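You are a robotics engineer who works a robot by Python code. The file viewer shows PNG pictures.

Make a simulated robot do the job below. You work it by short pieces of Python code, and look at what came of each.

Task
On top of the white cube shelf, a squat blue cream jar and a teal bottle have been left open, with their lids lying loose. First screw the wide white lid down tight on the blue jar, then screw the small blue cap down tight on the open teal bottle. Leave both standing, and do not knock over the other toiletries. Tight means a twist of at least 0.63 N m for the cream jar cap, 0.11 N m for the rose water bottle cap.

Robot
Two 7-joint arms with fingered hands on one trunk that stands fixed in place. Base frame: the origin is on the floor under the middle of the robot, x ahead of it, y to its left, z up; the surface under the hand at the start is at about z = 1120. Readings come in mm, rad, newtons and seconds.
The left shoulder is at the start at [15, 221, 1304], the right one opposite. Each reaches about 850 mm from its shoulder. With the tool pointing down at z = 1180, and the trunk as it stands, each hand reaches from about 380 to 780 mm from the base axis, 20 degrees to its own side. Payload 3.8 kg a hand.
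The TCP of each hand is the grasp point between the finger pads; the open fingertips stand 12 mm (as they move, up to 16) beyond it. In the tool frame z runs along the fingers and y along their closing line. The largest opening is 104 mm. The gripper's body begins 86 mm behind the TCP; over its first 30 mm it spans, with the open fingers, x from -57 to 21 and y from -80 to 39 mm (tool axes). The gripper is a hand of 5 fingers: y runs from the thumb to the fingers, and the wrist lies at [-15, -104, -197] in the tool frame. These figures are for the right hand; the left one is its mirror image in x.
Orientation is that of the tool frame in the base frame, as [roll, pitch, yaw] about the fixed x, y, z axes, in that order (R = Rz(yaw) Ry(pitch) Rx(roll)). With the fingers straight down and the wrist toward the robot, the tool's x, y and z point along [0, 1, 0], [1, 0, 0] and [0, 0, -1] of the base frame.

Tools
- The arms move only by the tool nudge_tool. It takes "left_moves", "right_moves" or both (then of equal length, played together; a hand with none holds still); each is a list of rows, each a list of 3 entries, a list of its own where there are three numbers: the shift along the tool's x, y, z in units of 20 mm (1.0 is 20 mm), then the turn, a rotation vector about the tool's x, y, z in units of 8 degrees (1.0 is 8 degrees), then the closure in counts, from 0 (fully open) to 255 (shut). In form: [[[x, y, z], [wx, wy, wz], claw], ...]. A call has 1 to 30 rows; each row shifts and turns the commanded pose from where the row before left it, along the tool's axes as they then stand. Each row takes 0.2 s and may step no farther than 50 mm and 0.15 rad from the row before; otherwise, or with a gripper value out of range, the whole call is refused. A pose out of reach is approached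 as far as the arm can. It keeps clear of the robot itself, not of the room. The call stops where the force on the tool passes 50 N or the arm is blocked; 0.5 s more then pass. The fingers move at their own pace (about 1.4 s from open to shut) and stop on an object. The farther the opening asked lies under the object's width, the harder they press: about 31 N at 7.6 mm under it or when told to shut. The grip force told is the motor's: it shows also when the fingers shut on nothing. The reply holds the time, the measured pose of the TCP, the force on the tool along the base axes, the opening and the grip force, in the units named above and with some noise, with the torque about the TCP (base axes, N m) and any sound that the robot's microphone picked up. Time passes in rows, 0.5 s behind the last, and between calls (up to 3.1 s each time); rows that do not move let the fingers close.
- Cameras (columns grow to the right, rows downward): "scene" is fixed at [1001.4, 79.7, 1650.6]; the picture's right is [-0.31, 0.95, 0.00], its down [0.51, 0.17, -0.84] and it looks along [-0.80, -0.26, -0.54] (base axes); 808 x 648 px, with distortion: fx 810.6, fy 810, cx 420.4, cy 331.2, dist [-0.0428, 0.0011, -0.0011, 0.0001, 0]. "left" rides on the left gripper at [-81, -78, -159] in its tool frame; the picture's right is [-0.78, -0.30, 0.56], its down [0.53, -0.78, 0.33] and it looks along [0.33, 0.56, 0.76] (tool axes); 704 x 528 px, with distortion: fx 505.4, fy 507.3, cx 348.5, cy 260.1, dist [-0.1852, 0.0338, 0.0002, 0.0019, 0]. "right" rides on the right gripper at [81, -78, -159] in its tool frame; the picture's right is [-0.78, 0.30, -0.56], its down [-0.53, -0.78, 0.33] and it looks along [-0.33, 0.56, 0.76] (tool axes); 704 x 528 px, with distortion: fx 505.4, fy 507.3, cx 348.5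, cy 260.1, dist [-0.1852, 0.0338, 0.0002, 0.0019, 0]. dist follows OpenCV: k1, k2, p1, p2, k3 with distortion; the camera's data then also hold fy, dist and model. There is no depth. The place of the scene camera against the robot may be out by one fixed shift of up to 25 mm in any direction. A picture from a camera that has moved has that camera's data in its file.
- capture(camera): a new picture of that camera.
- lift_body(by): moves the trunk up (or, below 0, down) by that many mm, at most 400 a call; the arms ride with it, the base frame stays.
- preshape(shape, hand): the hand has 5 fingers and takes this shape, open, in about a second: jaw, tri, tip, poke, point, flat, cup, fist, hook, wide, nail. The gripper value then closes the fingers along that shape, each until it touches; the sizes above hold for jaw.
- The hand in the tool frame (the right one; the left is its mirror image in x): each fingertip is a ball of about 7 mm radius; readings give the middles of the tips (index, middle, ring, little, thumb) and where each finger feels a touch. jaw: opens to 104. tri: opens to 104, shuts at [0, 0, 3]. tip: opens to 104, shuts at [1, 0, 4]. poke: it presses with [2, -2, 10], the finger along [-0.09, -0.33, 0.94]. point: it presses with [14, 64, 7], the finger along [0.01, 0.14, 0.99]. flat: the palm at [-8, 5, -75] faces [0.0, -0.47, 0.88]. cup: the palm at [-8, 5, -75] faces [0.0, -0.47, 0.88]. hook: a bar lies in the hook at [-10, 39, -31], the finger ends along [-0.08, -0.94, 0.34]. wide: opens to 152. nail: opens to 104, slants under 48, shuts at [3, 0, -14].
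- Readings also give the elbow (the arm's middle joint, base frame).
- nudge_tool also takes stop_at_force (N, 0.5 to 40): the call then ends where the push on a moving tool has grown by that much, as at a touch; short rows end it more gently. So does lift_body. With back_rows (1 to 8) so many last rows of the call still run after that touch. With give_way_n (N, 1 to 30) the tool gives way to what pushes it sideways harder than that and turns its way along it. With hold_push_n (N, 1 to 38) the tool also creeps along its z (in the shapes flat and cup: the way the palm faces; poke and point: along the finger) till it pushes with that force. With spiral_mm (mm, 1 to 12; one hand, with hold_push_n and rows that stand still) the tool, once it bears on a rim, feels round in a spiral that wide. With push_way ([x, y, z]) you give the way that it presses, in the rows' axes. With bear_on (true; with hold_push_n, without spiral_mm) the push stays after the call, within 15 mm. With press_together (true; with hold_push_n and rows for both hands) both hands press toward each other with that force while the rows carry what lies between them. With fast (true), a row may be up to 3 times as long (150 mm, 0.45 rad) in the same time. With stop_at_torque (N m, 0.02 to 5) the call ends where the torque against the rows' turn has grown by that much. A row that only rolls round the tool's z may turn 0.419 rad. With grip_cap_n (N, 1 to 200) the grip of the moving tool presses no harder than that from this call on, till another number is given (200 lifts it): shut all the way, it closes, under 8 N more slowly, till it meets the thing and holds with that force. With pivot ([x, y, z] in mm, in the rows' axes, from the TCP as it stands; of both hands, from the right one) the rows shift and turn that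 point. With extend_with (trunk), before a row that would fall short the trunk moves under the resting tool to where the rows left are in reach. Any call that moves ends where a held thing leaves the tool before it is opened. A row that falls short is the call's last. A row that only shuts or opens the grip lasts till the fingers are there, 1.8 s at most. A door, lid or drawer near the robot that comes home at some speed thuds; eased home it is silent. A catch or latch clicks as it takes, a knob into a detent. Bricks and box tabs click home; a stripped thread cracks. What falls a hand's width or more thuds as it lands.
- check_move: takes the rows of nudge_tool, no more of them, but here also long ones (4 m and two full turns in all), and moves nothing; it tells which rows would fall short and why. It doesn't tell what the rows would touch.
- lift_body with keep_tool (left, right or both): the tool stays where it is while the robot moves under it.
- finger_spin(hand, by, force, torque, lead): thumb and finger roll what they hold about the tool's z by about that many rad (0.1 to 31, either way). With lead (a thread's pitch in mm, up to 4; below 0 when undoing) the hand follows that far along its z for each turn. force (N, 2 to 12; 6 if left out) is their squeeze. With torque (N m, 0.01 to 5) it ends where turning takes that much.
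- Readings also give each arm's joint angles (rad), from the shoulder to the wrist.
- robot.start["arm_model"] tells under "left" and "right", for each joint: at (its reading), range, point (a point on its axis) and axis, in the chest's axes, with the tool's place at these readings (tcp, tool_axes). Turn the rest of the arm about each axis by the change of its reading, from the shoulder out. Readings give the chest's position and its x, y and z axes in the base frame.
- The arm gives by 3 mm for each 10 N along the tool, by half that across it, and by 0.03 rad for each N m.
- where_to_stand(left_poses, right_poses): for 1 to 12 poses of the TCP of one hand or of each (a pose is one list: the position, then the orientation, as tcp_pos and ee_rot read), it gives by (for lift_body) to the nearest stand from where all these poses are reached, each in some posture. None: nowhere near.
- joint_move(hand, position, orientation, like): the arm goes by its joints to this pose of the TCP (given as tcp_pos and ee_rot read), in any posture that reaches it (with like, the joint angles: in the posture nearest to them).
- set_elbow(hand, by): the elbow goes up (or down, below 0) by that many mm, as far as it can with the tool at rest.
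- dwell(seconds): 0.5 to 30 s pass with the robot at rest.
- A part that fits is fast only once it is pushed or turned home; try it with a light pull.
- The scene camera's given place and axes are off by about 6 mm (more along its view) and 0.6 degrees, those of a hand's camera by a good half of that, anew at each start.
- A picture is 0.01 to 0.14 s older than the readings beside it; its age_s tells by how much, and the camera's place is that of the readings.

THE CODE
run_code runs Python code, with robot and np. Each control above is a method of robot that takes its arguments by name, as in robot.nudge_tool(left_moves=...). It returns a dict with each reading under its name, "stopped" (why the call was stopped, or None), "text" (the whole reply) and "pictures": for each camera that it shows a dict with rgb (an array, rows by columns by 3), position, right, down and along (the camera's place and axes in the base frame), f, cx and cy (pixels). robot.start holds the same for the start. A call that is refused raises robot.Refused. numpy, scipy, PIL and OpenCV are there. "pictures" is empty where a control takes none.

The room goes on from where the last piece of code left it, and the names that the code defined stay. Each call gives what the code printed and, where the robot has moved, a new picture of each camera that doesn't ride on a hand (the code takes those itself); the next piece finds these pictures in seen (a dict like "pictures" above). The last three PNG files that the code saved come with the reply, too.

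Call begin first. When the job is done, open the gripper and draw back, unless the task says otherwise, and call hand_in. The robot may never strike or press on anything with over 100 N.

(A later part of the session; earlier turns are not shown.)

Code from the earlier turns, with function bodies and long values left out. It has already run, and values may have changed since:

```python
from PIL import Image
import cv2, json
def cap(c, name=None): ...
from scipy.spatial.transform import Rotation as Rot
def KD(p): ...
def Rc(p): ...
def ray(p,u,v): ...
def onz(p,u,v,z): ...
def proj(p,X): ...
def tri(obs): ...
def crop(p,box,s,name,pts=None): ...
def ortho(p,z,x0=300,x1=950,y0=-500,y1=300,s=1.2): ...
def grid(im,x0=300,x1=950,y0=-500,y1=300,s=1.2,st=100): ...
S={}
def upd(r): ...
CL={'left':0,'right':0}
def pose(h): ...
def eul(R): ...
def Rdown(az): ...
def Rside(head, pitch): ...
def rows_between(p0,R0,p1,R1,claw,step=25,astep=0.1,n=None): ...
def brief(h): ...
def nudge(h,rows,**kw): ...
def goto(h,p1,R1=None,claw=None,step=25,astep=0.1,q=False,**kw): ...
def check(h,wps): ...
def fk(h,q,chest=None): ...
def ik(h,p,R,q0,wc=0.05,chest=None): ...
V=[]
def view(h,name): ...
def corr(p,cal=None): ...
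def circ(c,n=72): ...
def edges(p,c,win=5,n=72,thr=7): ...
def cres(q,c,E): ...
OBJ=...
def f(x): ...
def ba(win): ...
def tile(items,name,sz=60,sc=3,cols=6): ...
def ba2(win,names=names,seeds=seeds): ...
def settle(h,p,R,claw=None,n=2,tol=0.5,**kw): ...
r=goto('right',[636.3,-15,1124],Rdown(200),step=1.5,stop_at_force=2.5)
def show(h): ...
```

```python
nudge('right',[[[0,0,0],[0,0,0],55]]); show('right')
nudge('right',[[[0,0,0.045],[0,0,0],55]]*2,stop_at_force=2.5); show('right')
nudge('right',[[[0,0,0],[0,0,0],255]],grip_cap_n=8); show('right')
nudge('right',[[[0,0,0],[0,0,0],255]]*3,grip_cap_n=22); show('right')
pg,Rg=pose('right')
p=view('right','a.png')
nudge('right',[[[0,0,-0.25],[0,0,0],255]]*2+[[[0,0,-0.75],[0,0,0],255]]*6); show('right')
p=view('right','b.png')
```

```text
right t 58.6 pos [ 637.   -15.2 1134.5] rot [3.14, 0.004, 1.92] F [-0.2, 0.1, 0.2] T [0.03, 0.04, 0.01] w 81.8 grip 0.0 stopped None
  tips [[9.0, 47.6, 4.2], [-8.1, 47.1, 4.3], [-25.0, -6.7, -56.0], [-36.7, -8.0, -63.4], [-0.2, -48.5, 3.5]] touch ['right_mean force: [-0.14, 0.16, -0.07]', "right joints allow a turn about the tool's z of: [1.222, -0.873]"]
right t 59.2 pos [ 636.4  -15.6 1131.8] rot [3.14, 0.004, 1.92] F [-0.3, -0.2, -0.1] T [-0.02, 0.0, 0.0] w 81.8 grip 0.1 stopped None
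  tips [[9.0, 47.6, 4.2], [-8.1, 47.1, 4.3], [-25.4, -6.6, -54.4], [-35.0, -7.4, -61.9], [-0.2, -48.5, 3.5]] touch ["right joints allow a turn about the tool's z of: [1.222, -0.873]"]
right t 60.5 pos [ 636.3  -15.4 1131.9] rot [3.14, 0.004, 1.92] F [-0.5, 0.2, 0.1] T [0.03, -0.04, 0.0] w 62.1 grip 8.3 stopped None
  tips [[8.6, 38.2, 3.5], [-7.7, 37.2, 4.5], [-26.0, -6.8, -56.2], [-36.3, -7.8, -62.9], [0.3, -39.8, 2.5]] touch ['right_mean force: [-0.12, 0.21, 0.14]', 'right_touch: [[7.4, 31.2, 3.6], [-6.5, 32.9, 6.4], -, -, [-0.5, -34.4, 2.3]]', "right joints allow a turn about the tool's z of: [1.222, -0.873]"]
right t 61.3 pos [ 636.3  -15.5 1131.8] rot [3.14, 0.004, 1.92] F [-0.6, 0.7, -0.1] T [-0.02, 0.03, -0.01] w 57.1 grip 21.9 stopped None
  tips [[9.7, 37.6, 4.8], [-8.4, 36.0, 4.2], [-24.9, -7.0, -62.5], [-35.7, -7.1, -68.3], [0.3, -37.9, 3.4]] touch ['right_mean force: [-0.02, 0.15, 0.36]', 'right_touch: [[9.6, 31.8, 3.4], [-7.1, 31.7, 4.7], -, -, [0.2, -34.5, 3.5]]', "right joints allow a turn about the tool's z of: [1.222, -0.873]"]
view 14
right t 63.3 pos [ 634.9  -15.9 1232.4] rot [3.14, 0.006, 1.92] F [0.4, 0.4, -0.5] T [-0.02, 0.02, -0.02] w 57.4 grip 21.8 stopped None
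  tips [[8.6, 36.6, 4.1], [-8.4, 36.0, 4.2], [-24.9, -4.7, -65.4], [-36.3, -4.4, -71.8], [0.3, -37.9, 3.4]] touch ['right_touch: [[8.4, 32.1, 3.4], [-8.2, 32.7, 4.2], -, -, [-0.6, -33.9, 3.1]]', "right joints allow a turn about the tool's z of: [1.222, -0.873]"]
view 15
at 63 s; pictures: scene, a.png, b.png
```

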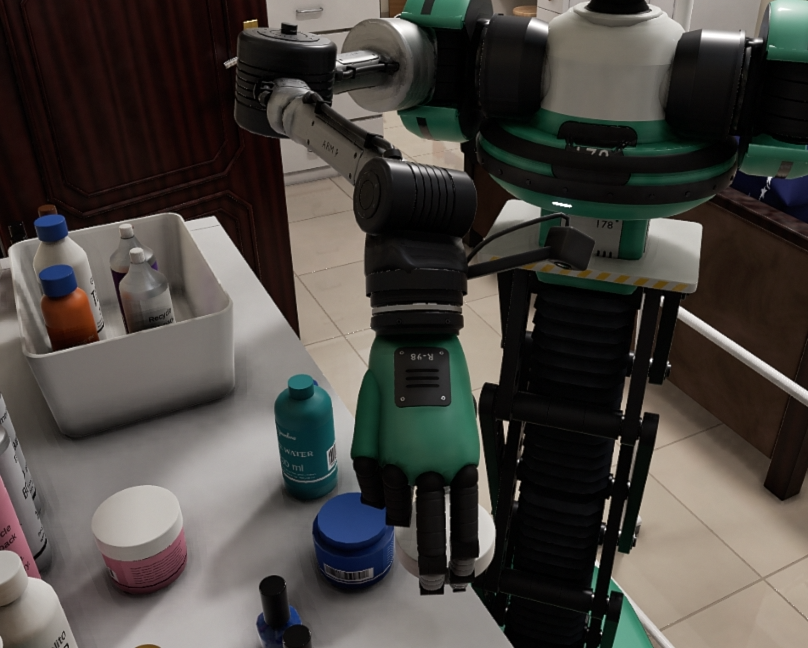

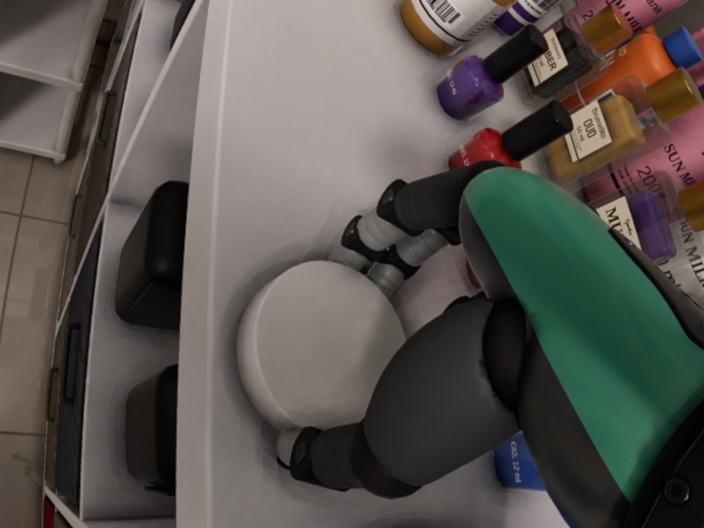

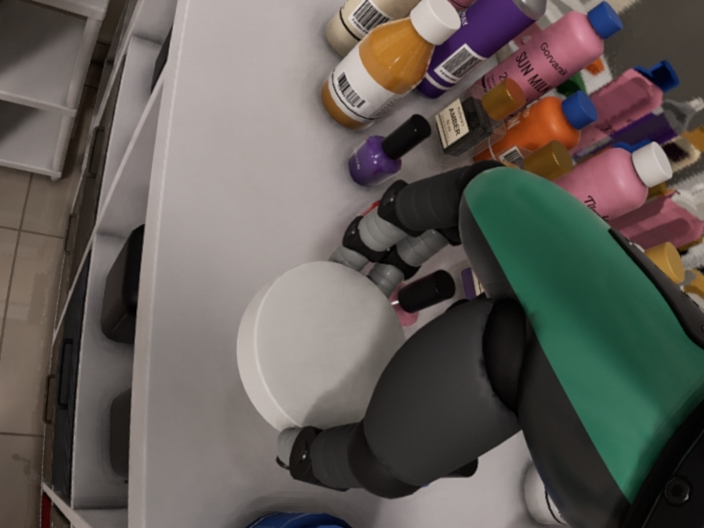

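```python
print('wardrobe corner',onz(corr(V[4]),133,192,0),onz(corr(V[8]),167,167,0), onz(corr(V[4]),5,30,0), onz(corr(V[8]),63,153,0))
E=[onz(corr(V[4]),*uv,1120) for uv in((0,463),(200,290),(505,52))]+[onz(corr(V[8]),*uv,1120) for uv in((0,390),(510,30))]
print(np.array(E),[round(e[0]-e[1]) for e in E])
# lid in the hand
p=V[15]; q=corr(p); c=np.r_[p['tcp']+p['Rt']@np.array([0.3,-0.8,-3.5]),33.5]
cb=c.copy(); cb[2]-=15.2; cb[3]=34.2
crop(p,(210,230,430,460),4,'a.png',np.r_[proj(q,circ(c)),proj(q,circ(cb))])
p=V[6]; q=corr(p); J=OBJ['jar']
crop(p,(90,140,220,270),7,'b.png',np.r_[proj(q,circ(J)),proj(q,circ([J[0],J[1],1155,33.5])),proj(q,circ([J[0],J[1],1123,33.5]))])
pl_=view('left','c.png')
```

```text
wardrobe corner [700.039 666.007   0.   ] [699.006 661.701   0.   ] [ 186.463 1163.355    0.   ] [359.877 624.957   0.   ]
[[ 454.969 -133.045 1120.   ]
 [ 574.797  -13.037 1120.   ]
 [1049.857  453.639 1120.   ]
 [ 350.915 -235.417 1120.   ]
 [1053.933  454.709 1120.   ]] [588, 588, 596, 586, 599]
view 16
at 63 s; pictures: a.png, b.png, c.png
```

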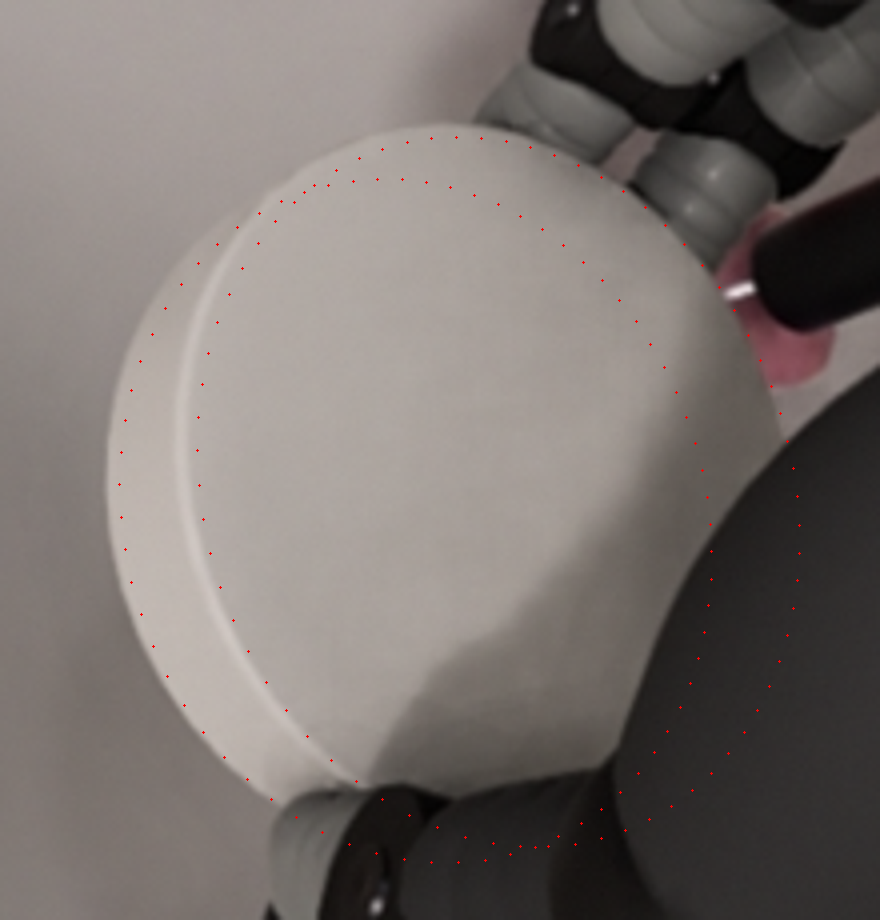

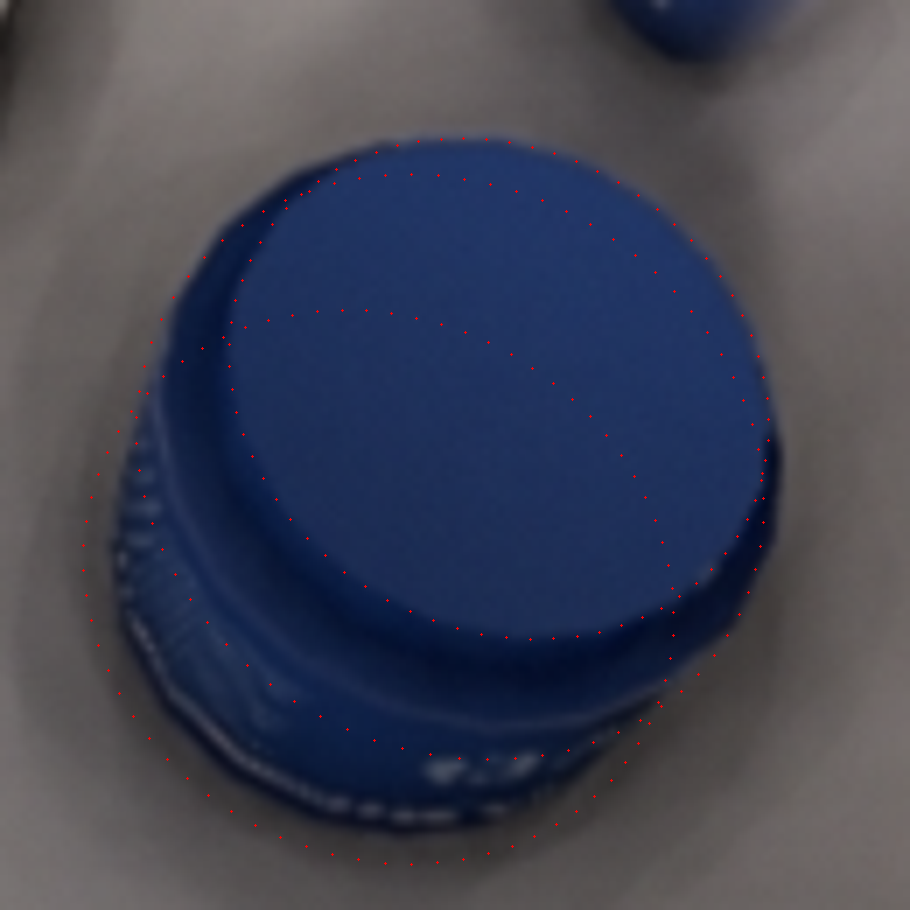

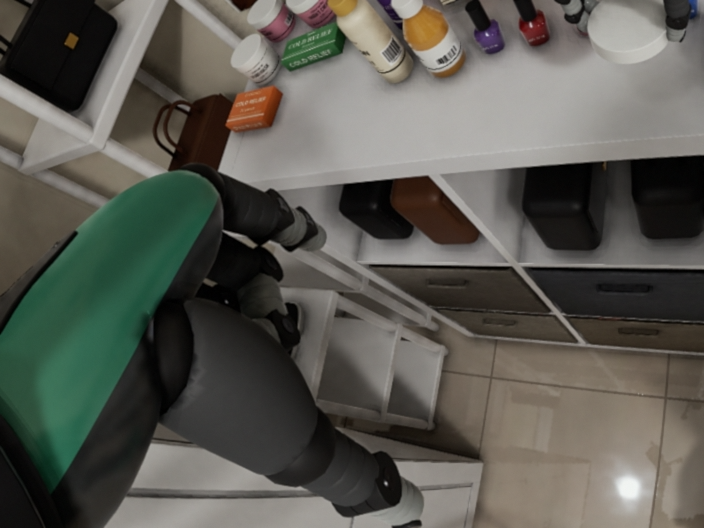

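```python
upd(robot.preshape(shape='jaw',hand='left')); CL['left']=0
P=np.array([480,220,1260.])
x,e,m,pts=ik('left',P,Rside(-50,15),np.array([0.42,0.07,-0.7,1.58,-0.31,-0.59,2.04])); print(x,e,m,pts[3],pts[5])
r=upd(robot.joint_move(hand='left',position=P.tolist(),orientation=eul(Rside(-50,15)),like=x.tolist())); brief('left'); print(S['left_joint angles'],S['left_elbow'])
goto('right',[600,-80,1235],Rdown(235)); show('right')
print(check('left',[([505,25,1175],Rside(-58,12))])['text'])
```

```text
[-0.14   0.452  0.19   2.374  0.55  -0.855  1.451] 0.0113903239558484 0.13907971797401375 [   2.813  353.641 1118.476] [ 275.016  301.834 1296.554]
left t 68.1 pos [ 480.2  221.3 1259.6] rot [3.12, 1.309, 2.25] F [-0.5, -0.2, -0.7] T [0.0, -0.02, -0.02] w 101.7 grip 0.1 stopped None
[-0.281, 1.143, 0.096, 2.374, 0.204, -0.597, 2.353] [6.2, 488.5, 1258.3]
right t 70.3 pos [ 600.6  -80.6 1234.8] rot [-3.14, 0.0, 2.535] F [0.3, 0.9, -0.6] T [0.02, 0.02, -0.01] w 56.7 grip 22.7 stopped None
right t 70.3 pos [ 600.6  -80.6 1234.8] rot [-3.14, 0.0, 2.535] F [0.3, 0.9, -0.6] T [0.02, 0.02, -0.01] w 56.7 grip 22.7 stopped None
  tips [[8.0, 36.9, 3.2], [-8.4, 35.1, 3.3], [-24.9, -3.8, -65.2], [-36.3, -4.4, -71.8], [2.5, -37.5, 3.1]] touch ['right_touch: [[8.9, 32.9, 3.9], [-7.6, 32.1, 3.7], -, -, [1.9, -34.1, 3.0]]', "right joints allow a turn about the tool's z of: [2.443, -0.698]"]
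every row is in reach
left fingertips at the last pose, as now bent (base frame): [[556.0, 51.0, 1181.0], [555.0, 53.0, 1164.0], [552.0, 59.0, 1150.0], [537.0, 76.0, 1137.0], [455.0, -10.0, 1176.0]]
at 70 s; pictures: scene
```

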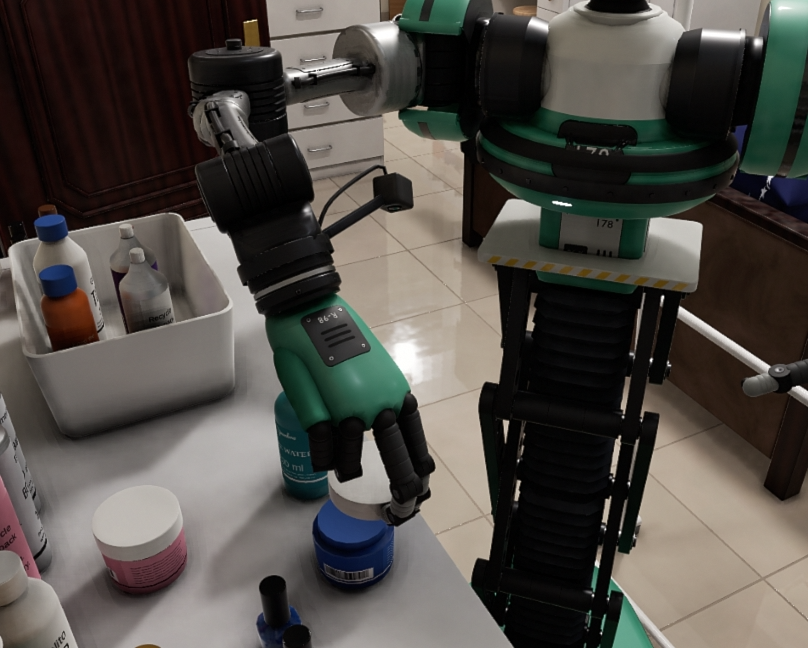

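```python
goto('left',[505,25,1160],Rside(-58,5)); print(S['left_joint angles'],S['left_elbow'])
J=OBJ['jar']; off=np.array([0.8,-0.8,0])
R=Rdown(240); P=np.r_[J[:2],1195]-R@off
goto('right',P+[0,0,15],R,step=12); goto('right',P,R,step=5); settle('right',P,R); show('right'); print(P)
pr=view('right','a.png'); pl=view('left','b.png'); ps=cap('scene','tmp.jpg')
```

```text
left t 72.7 pos [ 506.3   22.1 1160.8] rot [-3.063, 1.485, 2.209] F [0.0, 0.2, -0.1] T [-0.05, 0.0, 0.0] w 101.7 grip 0.0 stopped None
[0.047, 0.41, -0.532, 2.018, -0.36, -0.436, 2.244] [48.6, 325.8, 1106.9]
right t 73.9 pos [ 586.6 -103.9 1210.6] rot [3.136, -0.002, 2.612] F [0.2, -0.2, -0.1] T [-0.01, 0.03, 0.02] w 54.5 grip 21.8 stopped None
right t 75.1 pos [ 585.8 -106.2 1196.6] rot [-3.14, 0.004, 2.618] F [0.8, 0.0, -0.5] T [0.04, -0.01, -0.02] w 54.5 grip 22.0 stopped None
right t 76.2 pos [ 586.7 -106.9 1196.2] rot [3.137, -0.004, 2.62] F [-1.3, -0.3, 0.9] T [-0.03, 0.03, 0.02] w 54.5 grip 22.0 stopped None
right t 76.2 pos [ 586.7 -106.9 1196.2] rot [3.137, -0.004, 2.62] F [-1.3, -0.3, 0.9] T [-0.03, 0.03, 0.02] w 54.5 grip 22.0 stopped None
  tips [[8.7, 37.0, 4.0], [-7.8, 36.0, 3.5], [-24.9, -3.8, -65.2], [-36.3, -4.4, -71.8], [-0.3, -38.2, 3.1]] touch ['right_touch: [[7.1, 31.9, 4.1], [-6.8, 32.5, 4.3], -, -, [0.0, -33.7, 2.3]]', "right joints allow a turn about the tool's z of: [2.793, -0.698]"]
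[ 586.035 -105.345 1195.   ]
view 17
view 18
at 76 s; pictures: scene, a.png, b.png
```

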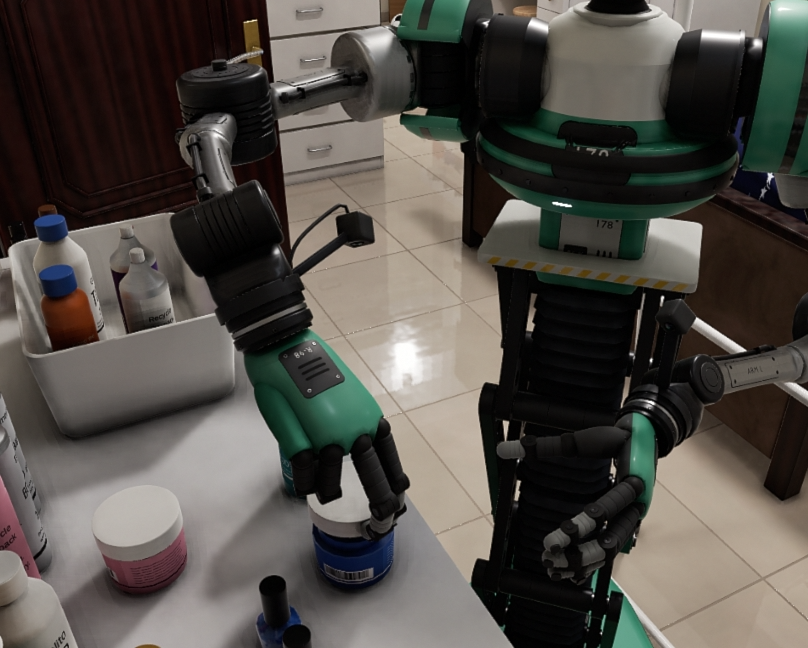

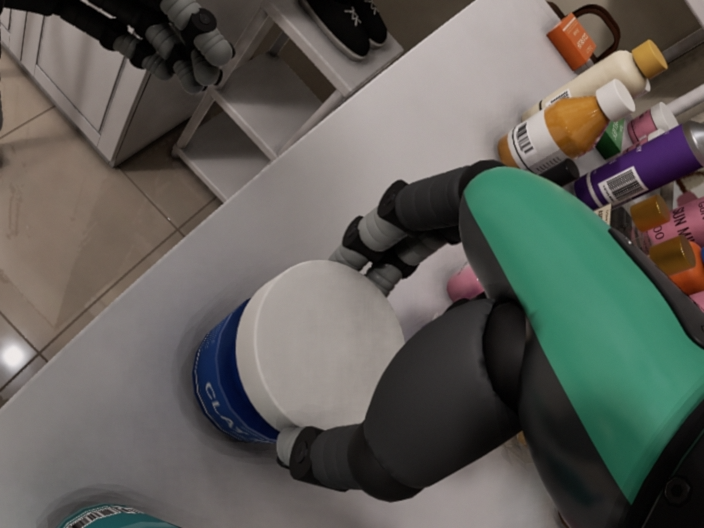

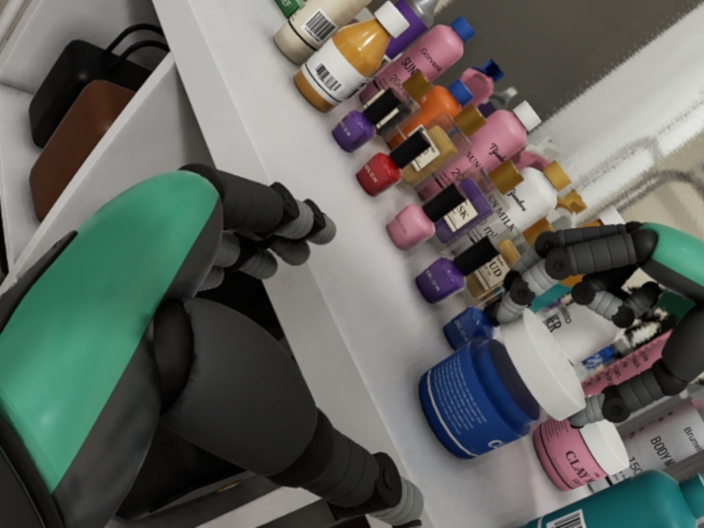

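```python
def upright(p,T,w=120,h=120,s=6):
    # picture on a vertical plane through T facing the camera; s px per mm
    q=corr(p); T=np.array(T,float); d=T-q['position']; d[2]=0; d/=np.linalg.norm(d); rt=np.array([d[1],-d[0],0])
    a=(np.arange(w*s)-w*s/2)/s; b=(h*s/2-np.arange(h*s))/s
    A,B=np.meshgrid(a,b); P=T+A.reshape(-1,1)*rt+B.reshape(-1,1)*np.array([0,0,1.])
    Yc=(P-q['position'])@Rc(q); x=Yc[:,0]/Yc[:,2];y=Yc[:,1]/Yc[:,2];r2=x*x+y*y
    k1,k2,p1,p2,k3=p['dist']; f=1+k1*r2+k2*r2*r2
    u=p['f']*(x*f+2*p1*x*y+p2*(r2+2*x*x))+p['cx']; v=p['fy']*(y*f+p1*(r2+2*y*y)+2*p2*x*y)+p['cy']
    im=cv2.remap(p['rgb'],u.reshape(A.shape).astype(np.float32),v.reshape(A.shape).astype(np.float32),cv2.INTER_CUBIC)
    for k in range(-w//20*10+10,w//2,10):
        c=int(w*s/2+k*s); cv2.line(im,(c,0),(c,10),(255,255,0),1); cv2.line(im,(c,h*s-10),(c,h*s),(255,255,0),1)
    for k in range(-h//20*10+10,h//2,10):
        c=int(h*s/2-k*s); cv2.line(im,(0,c),(10,c),(255,255,0),1); cv2.putText(im,str(int(round(T[2]+k))),(12,c+4),0,.4,(255,255,0),1)
    return im,rt
ims=[]
for p in (pl,ps,pr):
    im,rt=upright(p,[J[0],J[1],1165],120,140,5); print(rt); ims.append(im)
Image.fromarray(np.hstack(ims)).save('a.png')
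```

```text
[-0.69  -0.724  0.   ]
[-0.407  0.914  0.   ]
[ 0.28 -0.96  0.  ]
at 76 s; pictures: a.png
```

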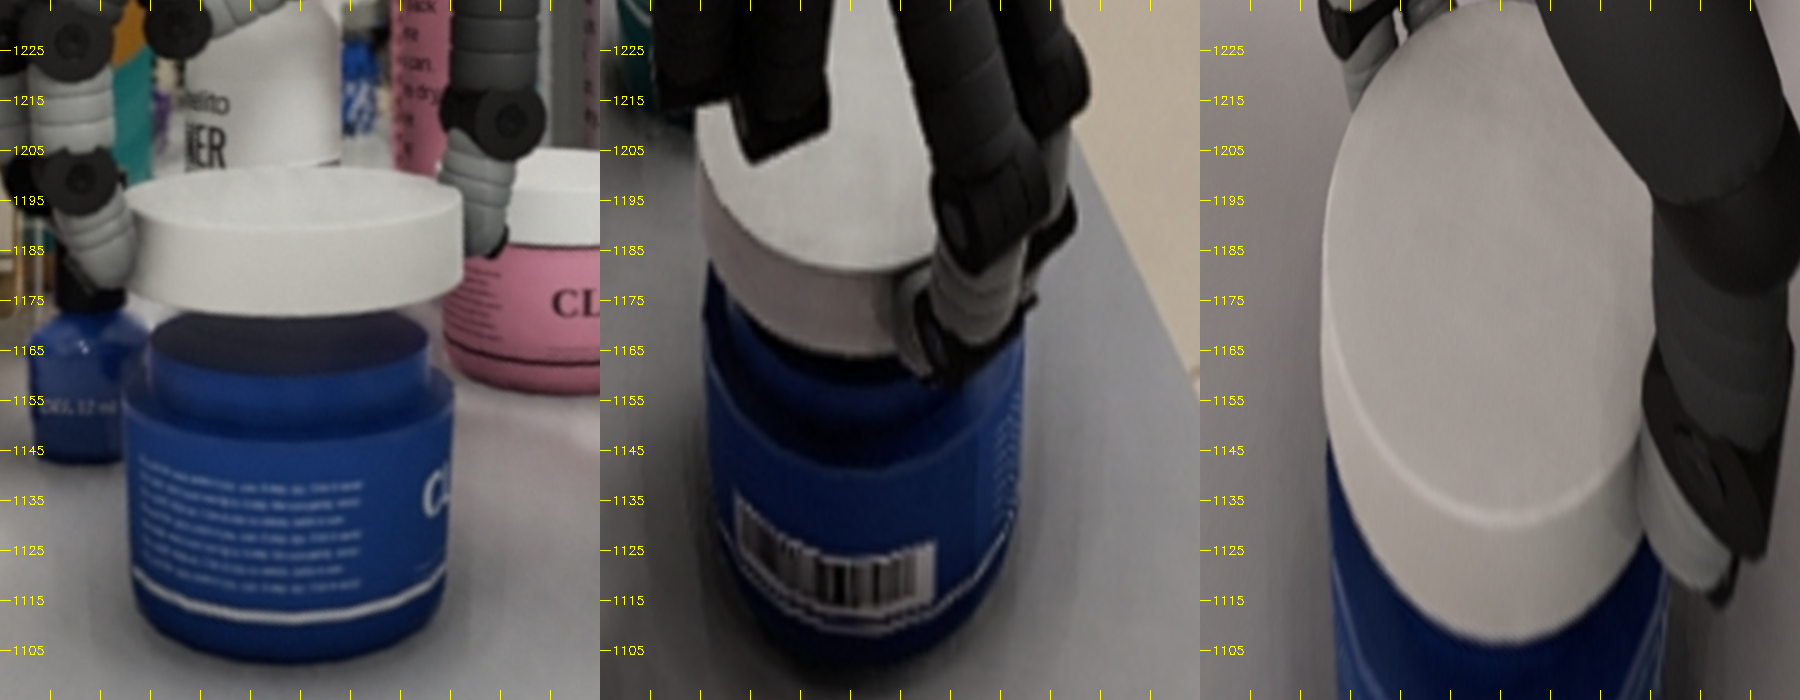

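```python
def look(T,name='a.png',w=120,h=140,s=5,cams=('left','scene','right')):
    global pl,pr,ps
    ims=[]
    for c in cams:
        p=cap('scene','tmp.jpg') if c=='scene' else view(c,'tmp.jpg')
        if c=='left': pl=p
        elif c=='right': pr=p
        else: ps=p
        ims.append(upright(p,T,w,h,s)[0])
    Image.fromarray(np.hstack(ims)).save(name)
def rel(h,d,n=1,claw=None,rot=(0,0,0),**kw):
    # d in base axes, total; rot in base axes, degrees, total
    p0,R0=pose(h); R1=Rot.from_rotvec(np.radians(rot)).as_matrix()@R0
    return nudge(h,rows_between(p0,R0,p0+np.array(d,float),R1,CL[h] if claw is None else claw,n=n),**kw)
rel('right',[0,0.6,-9],5,stop_at_force=3); show('right')
look([J[0],J[1],1165],'a.png')
rel('right',[0,0,-16],16,stop_at_force=3); show('right')
look([J[0],J[1],1165],'b.png')
```

```text
right t 77.5 pos [ 586.8 -105.5 1186. ] rot [3.137, -0.004, 2.62] F [-0.1, -0.4, -0.3] T [0.01, 0.0, -0.01] w 54.5 grip 21.9 stopped None
  tips [[8.7, 37.0, 4.0], [-7.8, 36.0, 3.5], [-24.9, -3.8, -65.2], [-36.3, -4.4, -71.8], [-0.3, -38.2, 3.1]] touch ['right_touch: [[8.0, 31.5, 3.5], [-7.1, 32.4, 3.7], -, -, [0.2, -34.1, 1.6]]', "right joints allow a turn about the tool's z of: [2.793, -0.698]"]
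view 19
view 20
   ! stopped in row 12 (right hand): the force on the tool changed by as much as was asked; the commanded pose now lies on the row's line, as far along as the tool got
right t 80.5 pos [ 587.1 -106.1 1177.3] rot [3.137, -0.004, 2.62] F [0.8, 0.7, 1.3] T [0.06, 0.01, -0.02] w 54.5 grip 21.5 stopped stopped in row 12 (right hand): the force on the tool changed by as much as was asked; the commanded pose now lies on the row's line, as far along as the tool got
  tips [[8.7, 37.0, 4.0], [-7.8, 36.0, 3.5], [-24.9, -3.8, -65.2], [-36.3, -4.4, -71.8], [-0.3, -38.2, 3.1]] touch ['right_touch: [[8.1, 32.6, 4.1], [-6.1, 32.1, 4.4], -, -, [-0.4, -34.8, 1.5]]', "right joints allow a turn about the tool's z of: [2.793, -0.698]"]
view 21
view 22
at 80 s; pictures: scene, a.png, b.png
```

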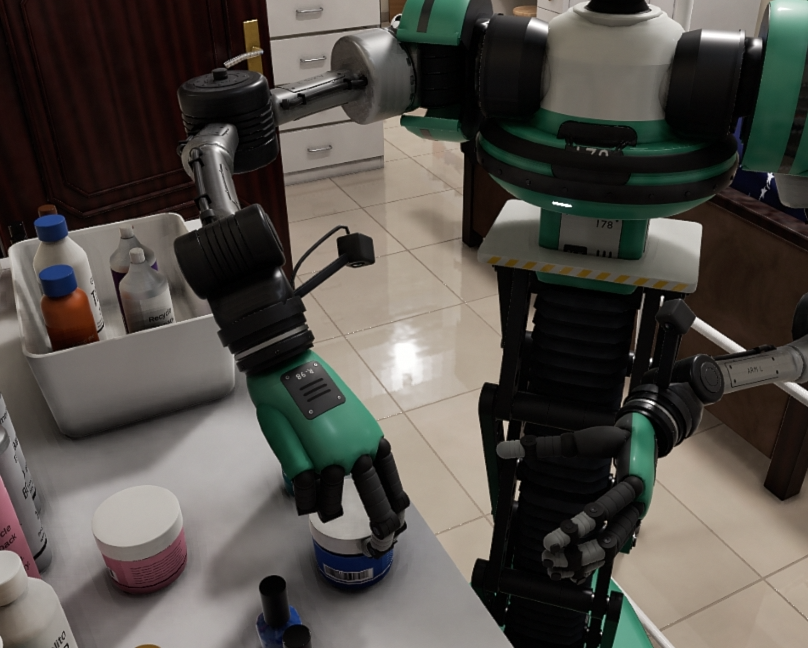

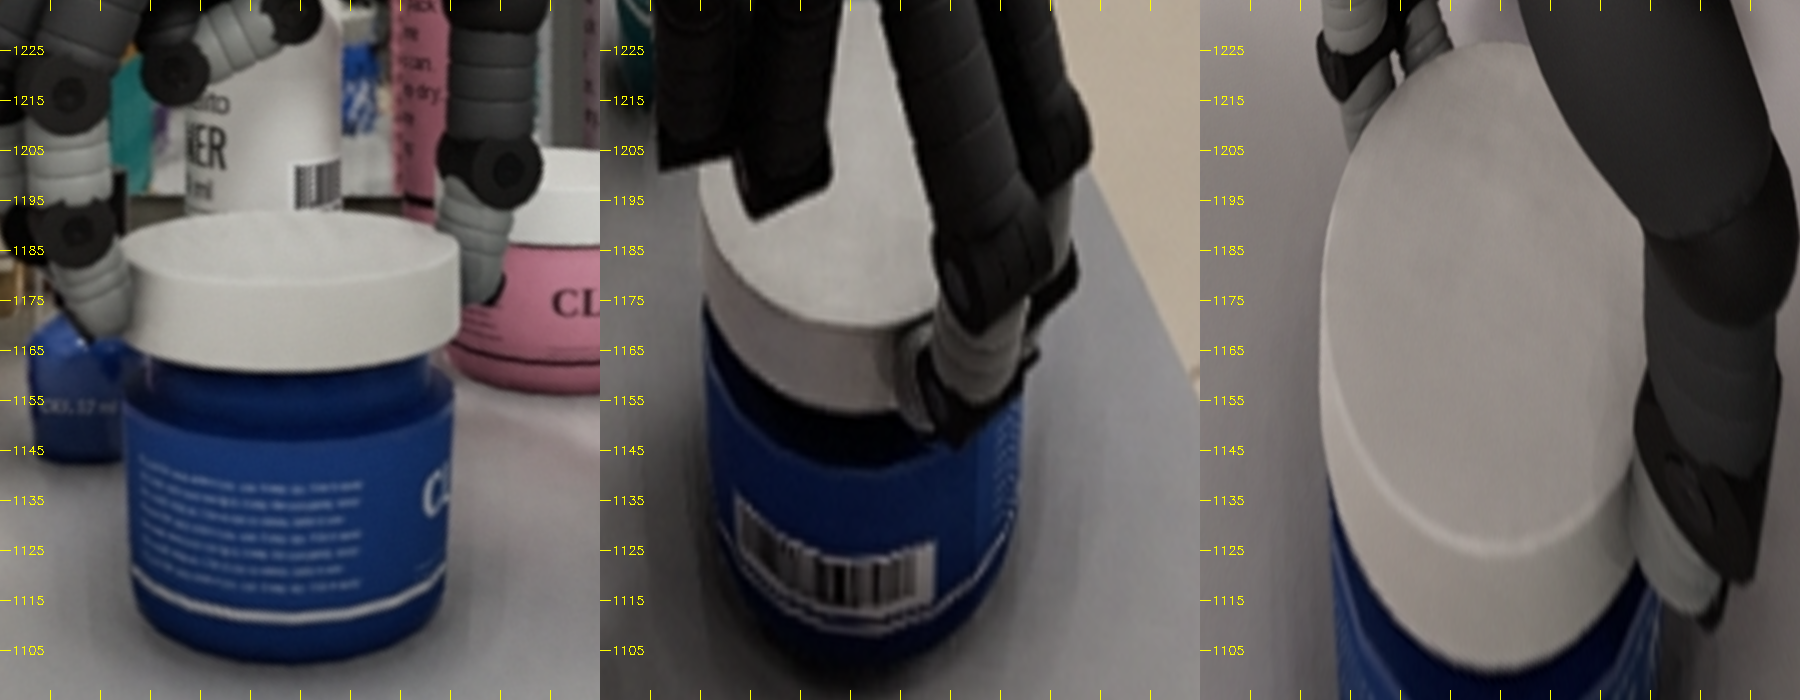

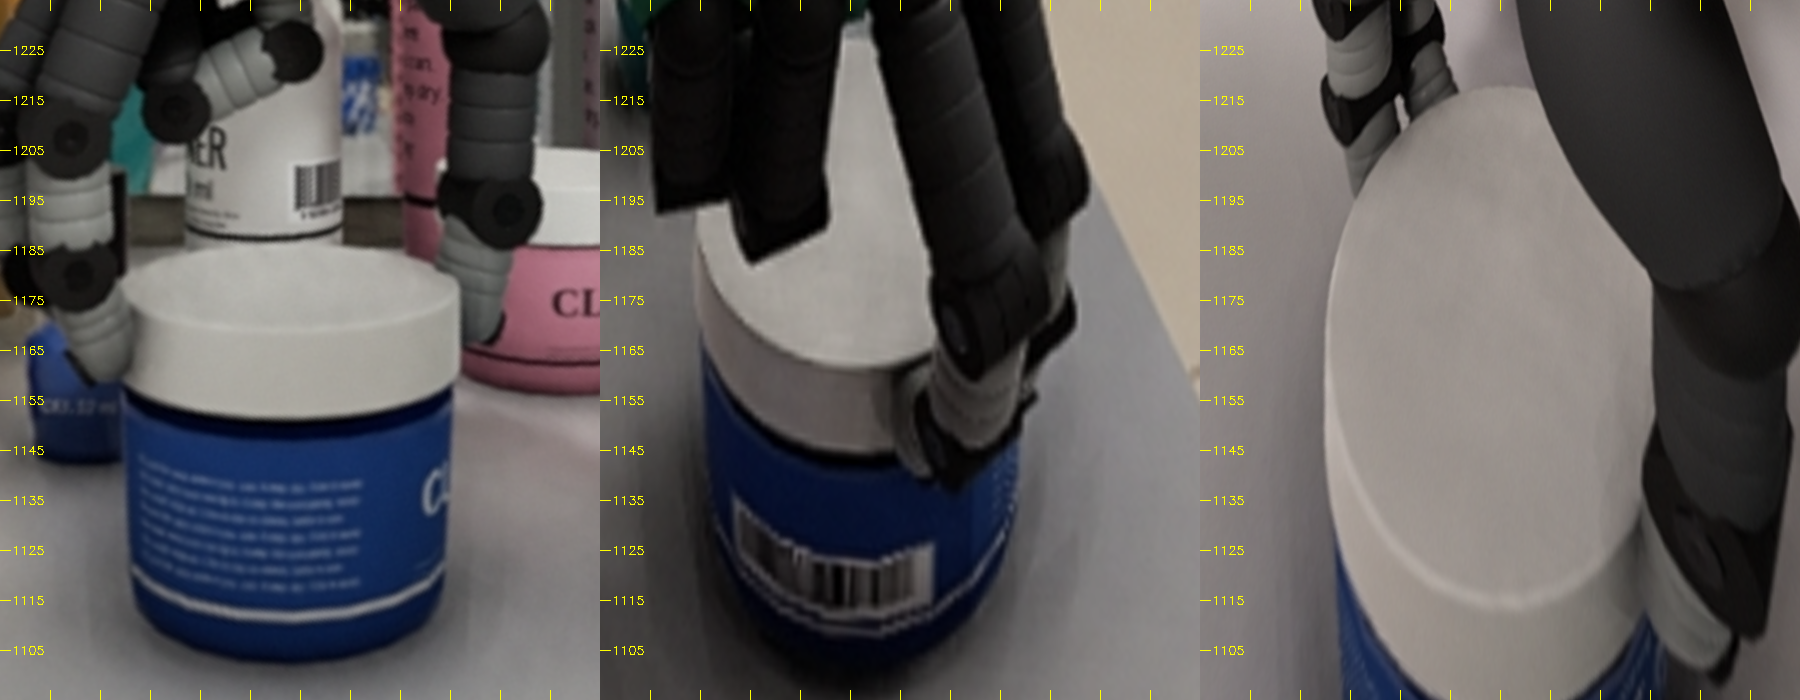

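```python
def azof(h):
    R=pose(h)[1]; return np.degrees(np.arctan2(-R[1,1],-R[0,1]))%360
piv=[1.5,-0.8,0]
r=nudge('right',[[[0,0,0],[0,0,0],255]]*5,hold_push_n=5); show('right')
r=nudge('right',[[[0,0,0],[0,0,0.5],255]]*10,hold_push_n=5,stop_at_torque=0.3,pivot=piv); show('right'); print(azof('right')); print(r['text'].split('chest axes')[1])
look([J[0],J[1],1165],'a.png')
```

```text
right t 81.8 pos [ 586.6 -106.1 1177. ] rot [3.135, -0.004, 2.618] F [0.4, -0.7, 4.3] T [-0.01, 0.0, 0.02] w 54.5 grip 22.1 stopped None
  tips [[8.5, 35.8, 4.0], [-7.8, 36.0, 3.5], [-24.9, -3.8, -65.2], [-36.3, -4.4, -71.8], [-0.3, -38.2, 3.1]] touch ['right_mean force: [0.24, -0.23, 3.7]', 'right_touch: [[8.1, 32.1, 4.5], [-7.0, 31.9, 3.9], -, -, [-0.3, -33.9, 1.8]]', "right joints allow a turn about the tool's z of: [2.793, -0.698]"]
right t 84.3 pos [ 585.8 -106.7 1176.9] rot [3.135, -0.004, 1.921] F [0.9, 0.6, 3.5] T [0.0, -0.02, 0.07] w 54.2 grip 22.0 stopped None
  tips [[8.5, 35.8, 4.0], [-8.0, 35.5, 4.4], [-24.9, -3.8, -65.2], [-36.3, -4.4, -71.8], [-0.9, -37.7, 2.7]] touch ['right_touch: [[8.7, 32.1, 4.1], [-7.5, 32.1, 3.9], -, -, [-0.6, -34.0, 1.8]]', "right joints allow a turn about the tool's z of: [2.094, -1.396]"]
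200.06368150186452
: [[1.0, 0.0, 0.0001], [0.0, 1.0, 0.0], [-0.0001, 0.0, 1.0]]
view 23
view 24
at 84 s; pictures: scene, a.png
```

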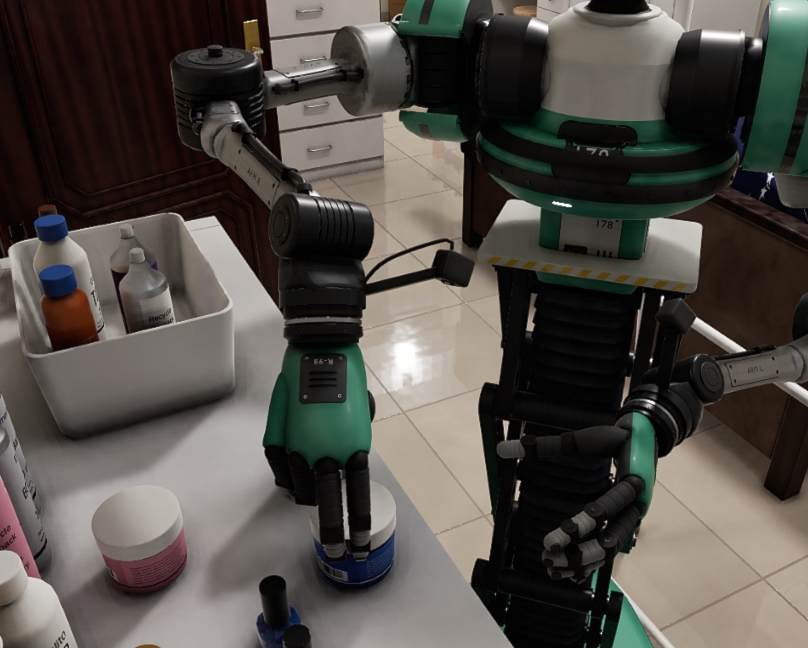

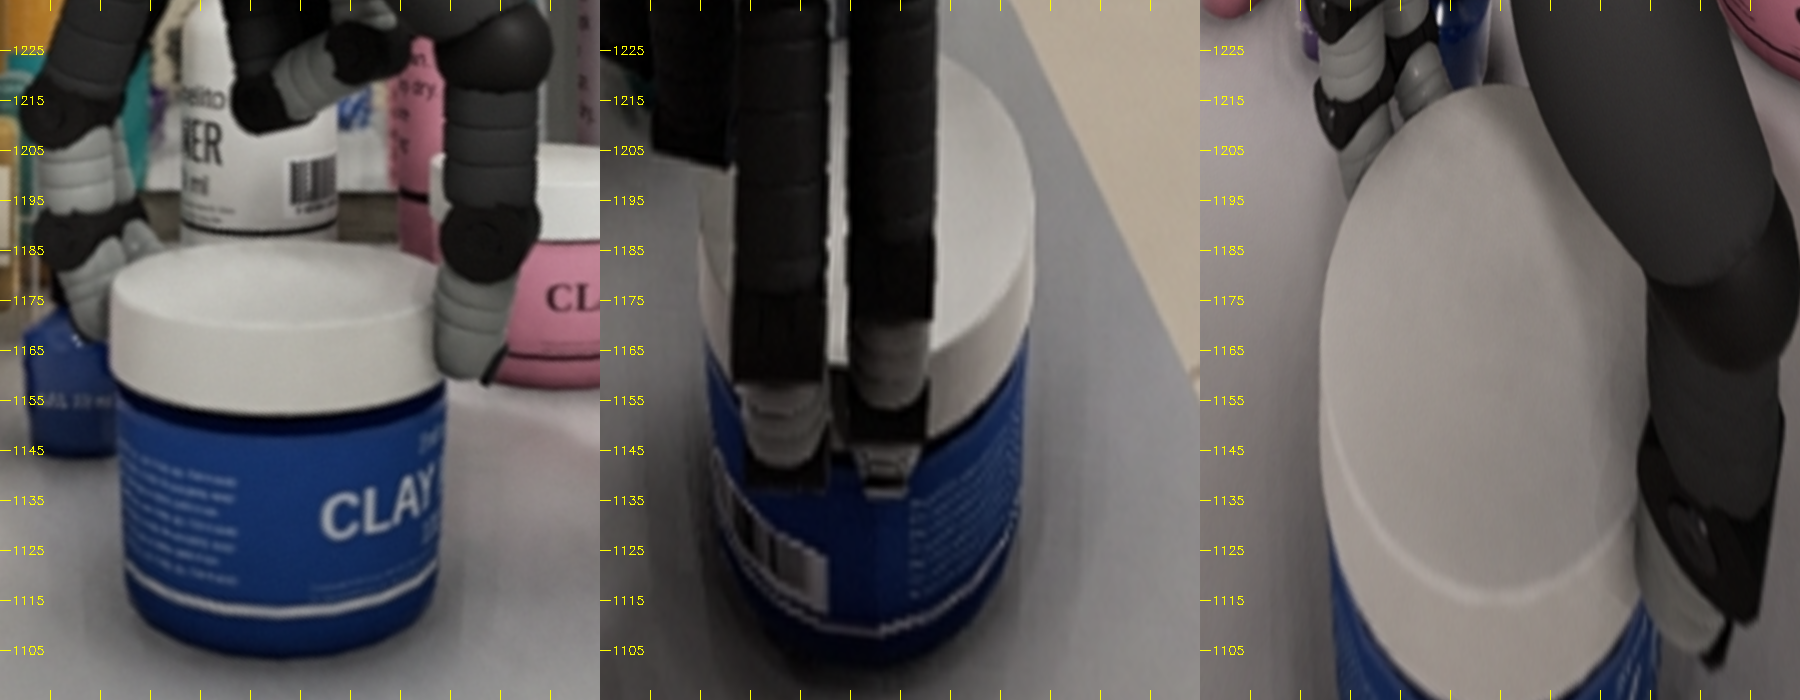

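```python
for k in (3,4,10,14,17):
    im=ortho(corr(V[k]),1120,480,680,-160,40,3)
    for dd in (588,):
        for y in np.arange(-150,40,6):
            cv2.circle(im,(int((40-y)*3),int((680-(y+dd))*3)),1,(255,0,0),-1)
    globals()[f'o{k}']=im
Image.fromarray(np.hstack([o3,o4,o17])).save('a.png')
upd(robot.preshape(shape='tri',hand='left')); print(S['left_fingertips'])
JT=np.array([570.,-71.])
print((JT[0]-JT[1]-588)/2**.5)
Rl=Rside(-47,12)
print(check('left',[(np.r_[JT,1140]-Rl[:,2]*90,Rl),(np.r_[JT,1140]-Rl[:,2]*3,Rl)])['text'])
```

```text
[[-9.8, 58.8, 3.2], [8.5, 59.0, 4.4], [24.4, -6.5, -50.3], [36.1, -8.6, -55.2], [0.3, -60.5, 2.5]]
37.476659402887016
every row is in reach
left fingertips at the last pose, as now bent (base frame): [[614.0, -33.0, 1149.0], [613.0, -31.0, 1131.0], [526.0, -35.0, 1127.0], [520.0, -31.0, 1117.0], [525.0, -112.0, 1140.0]]
at 85 s; pictures: scene, a.png
```

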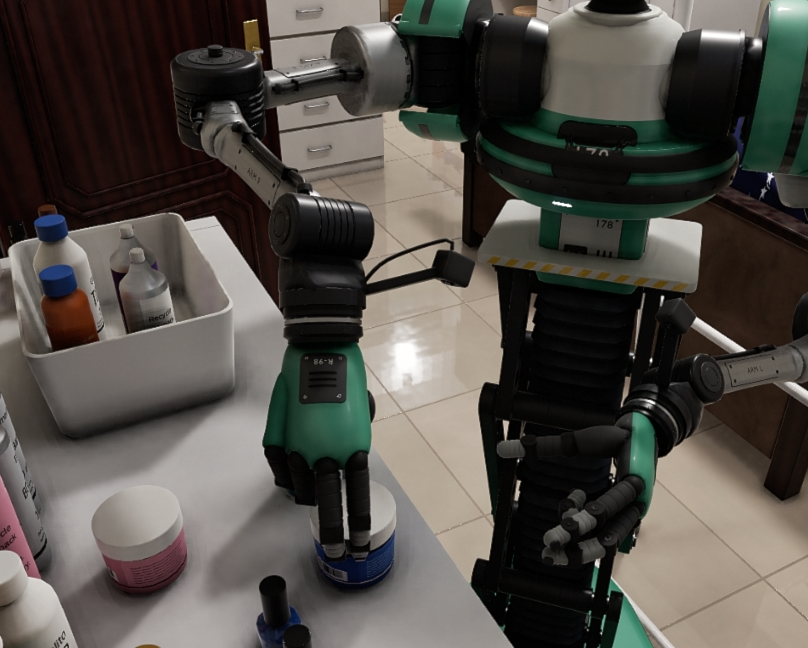

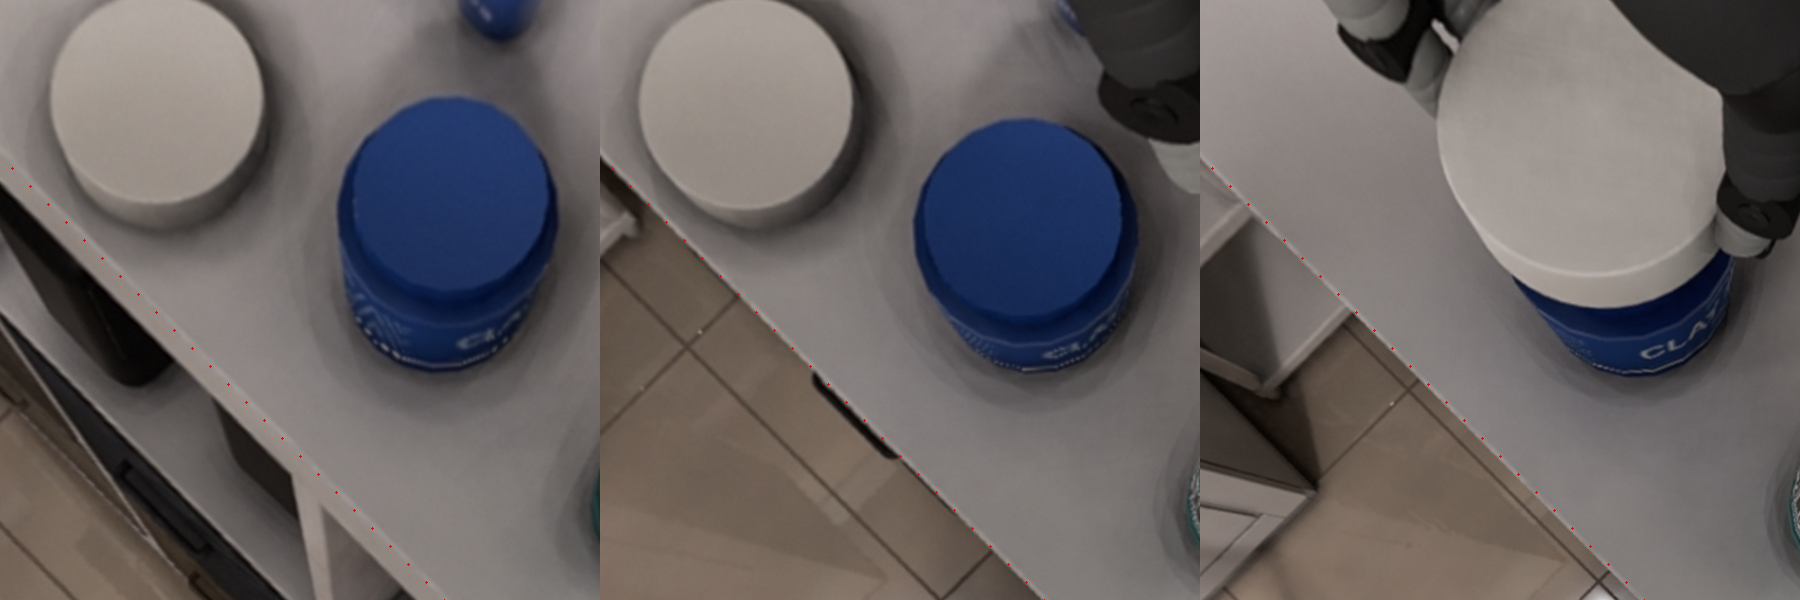

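```python
p0,R0=pose('right'); cen=p0+R0@np.array(piv); print(cen)
d=np.r_[JT-cen[:2],0]
rel('right',d,14,hold_push_n=2); show('right')
p0,R0=pose('right'); cen=p0+R0@np.array(piv); print(cen)
look([JT[0],JT[1],1165],'a.png')
Image.fromarray(pl['rgb']).save('b.png')
```

```text
[ 584.635 -105.664 1176.902]
right t 88.4 pos [ 572.2  -71.8 1177.8] rot [3.139, -0.002, 1.92] F [-0.4, -1.0, 1.0] T [0.04, -0.05, -0.01] w 54.3 grip 21.8 stopped None
  tips [[8.5, 35.8, 4.0], [-8.0, 35.5, 4.4], [-24.9, -3.8, -65.2], [-36.3, -4.4, -71.8], [0.6, -37.7, 3.2]] touch ['right_touch: [[9.0, 31.3, 4.0], [-7.0, 31.0, 3.7], -, -, [0.9, -34.3, 1.8]]', "right joints allow a turn about the tool's z of: [2.094, -1.571]"]
[ 570.935  -70.664 1177.801]
view 25
view 26
at 88 s; pictures: scene, a.png, b.png
```

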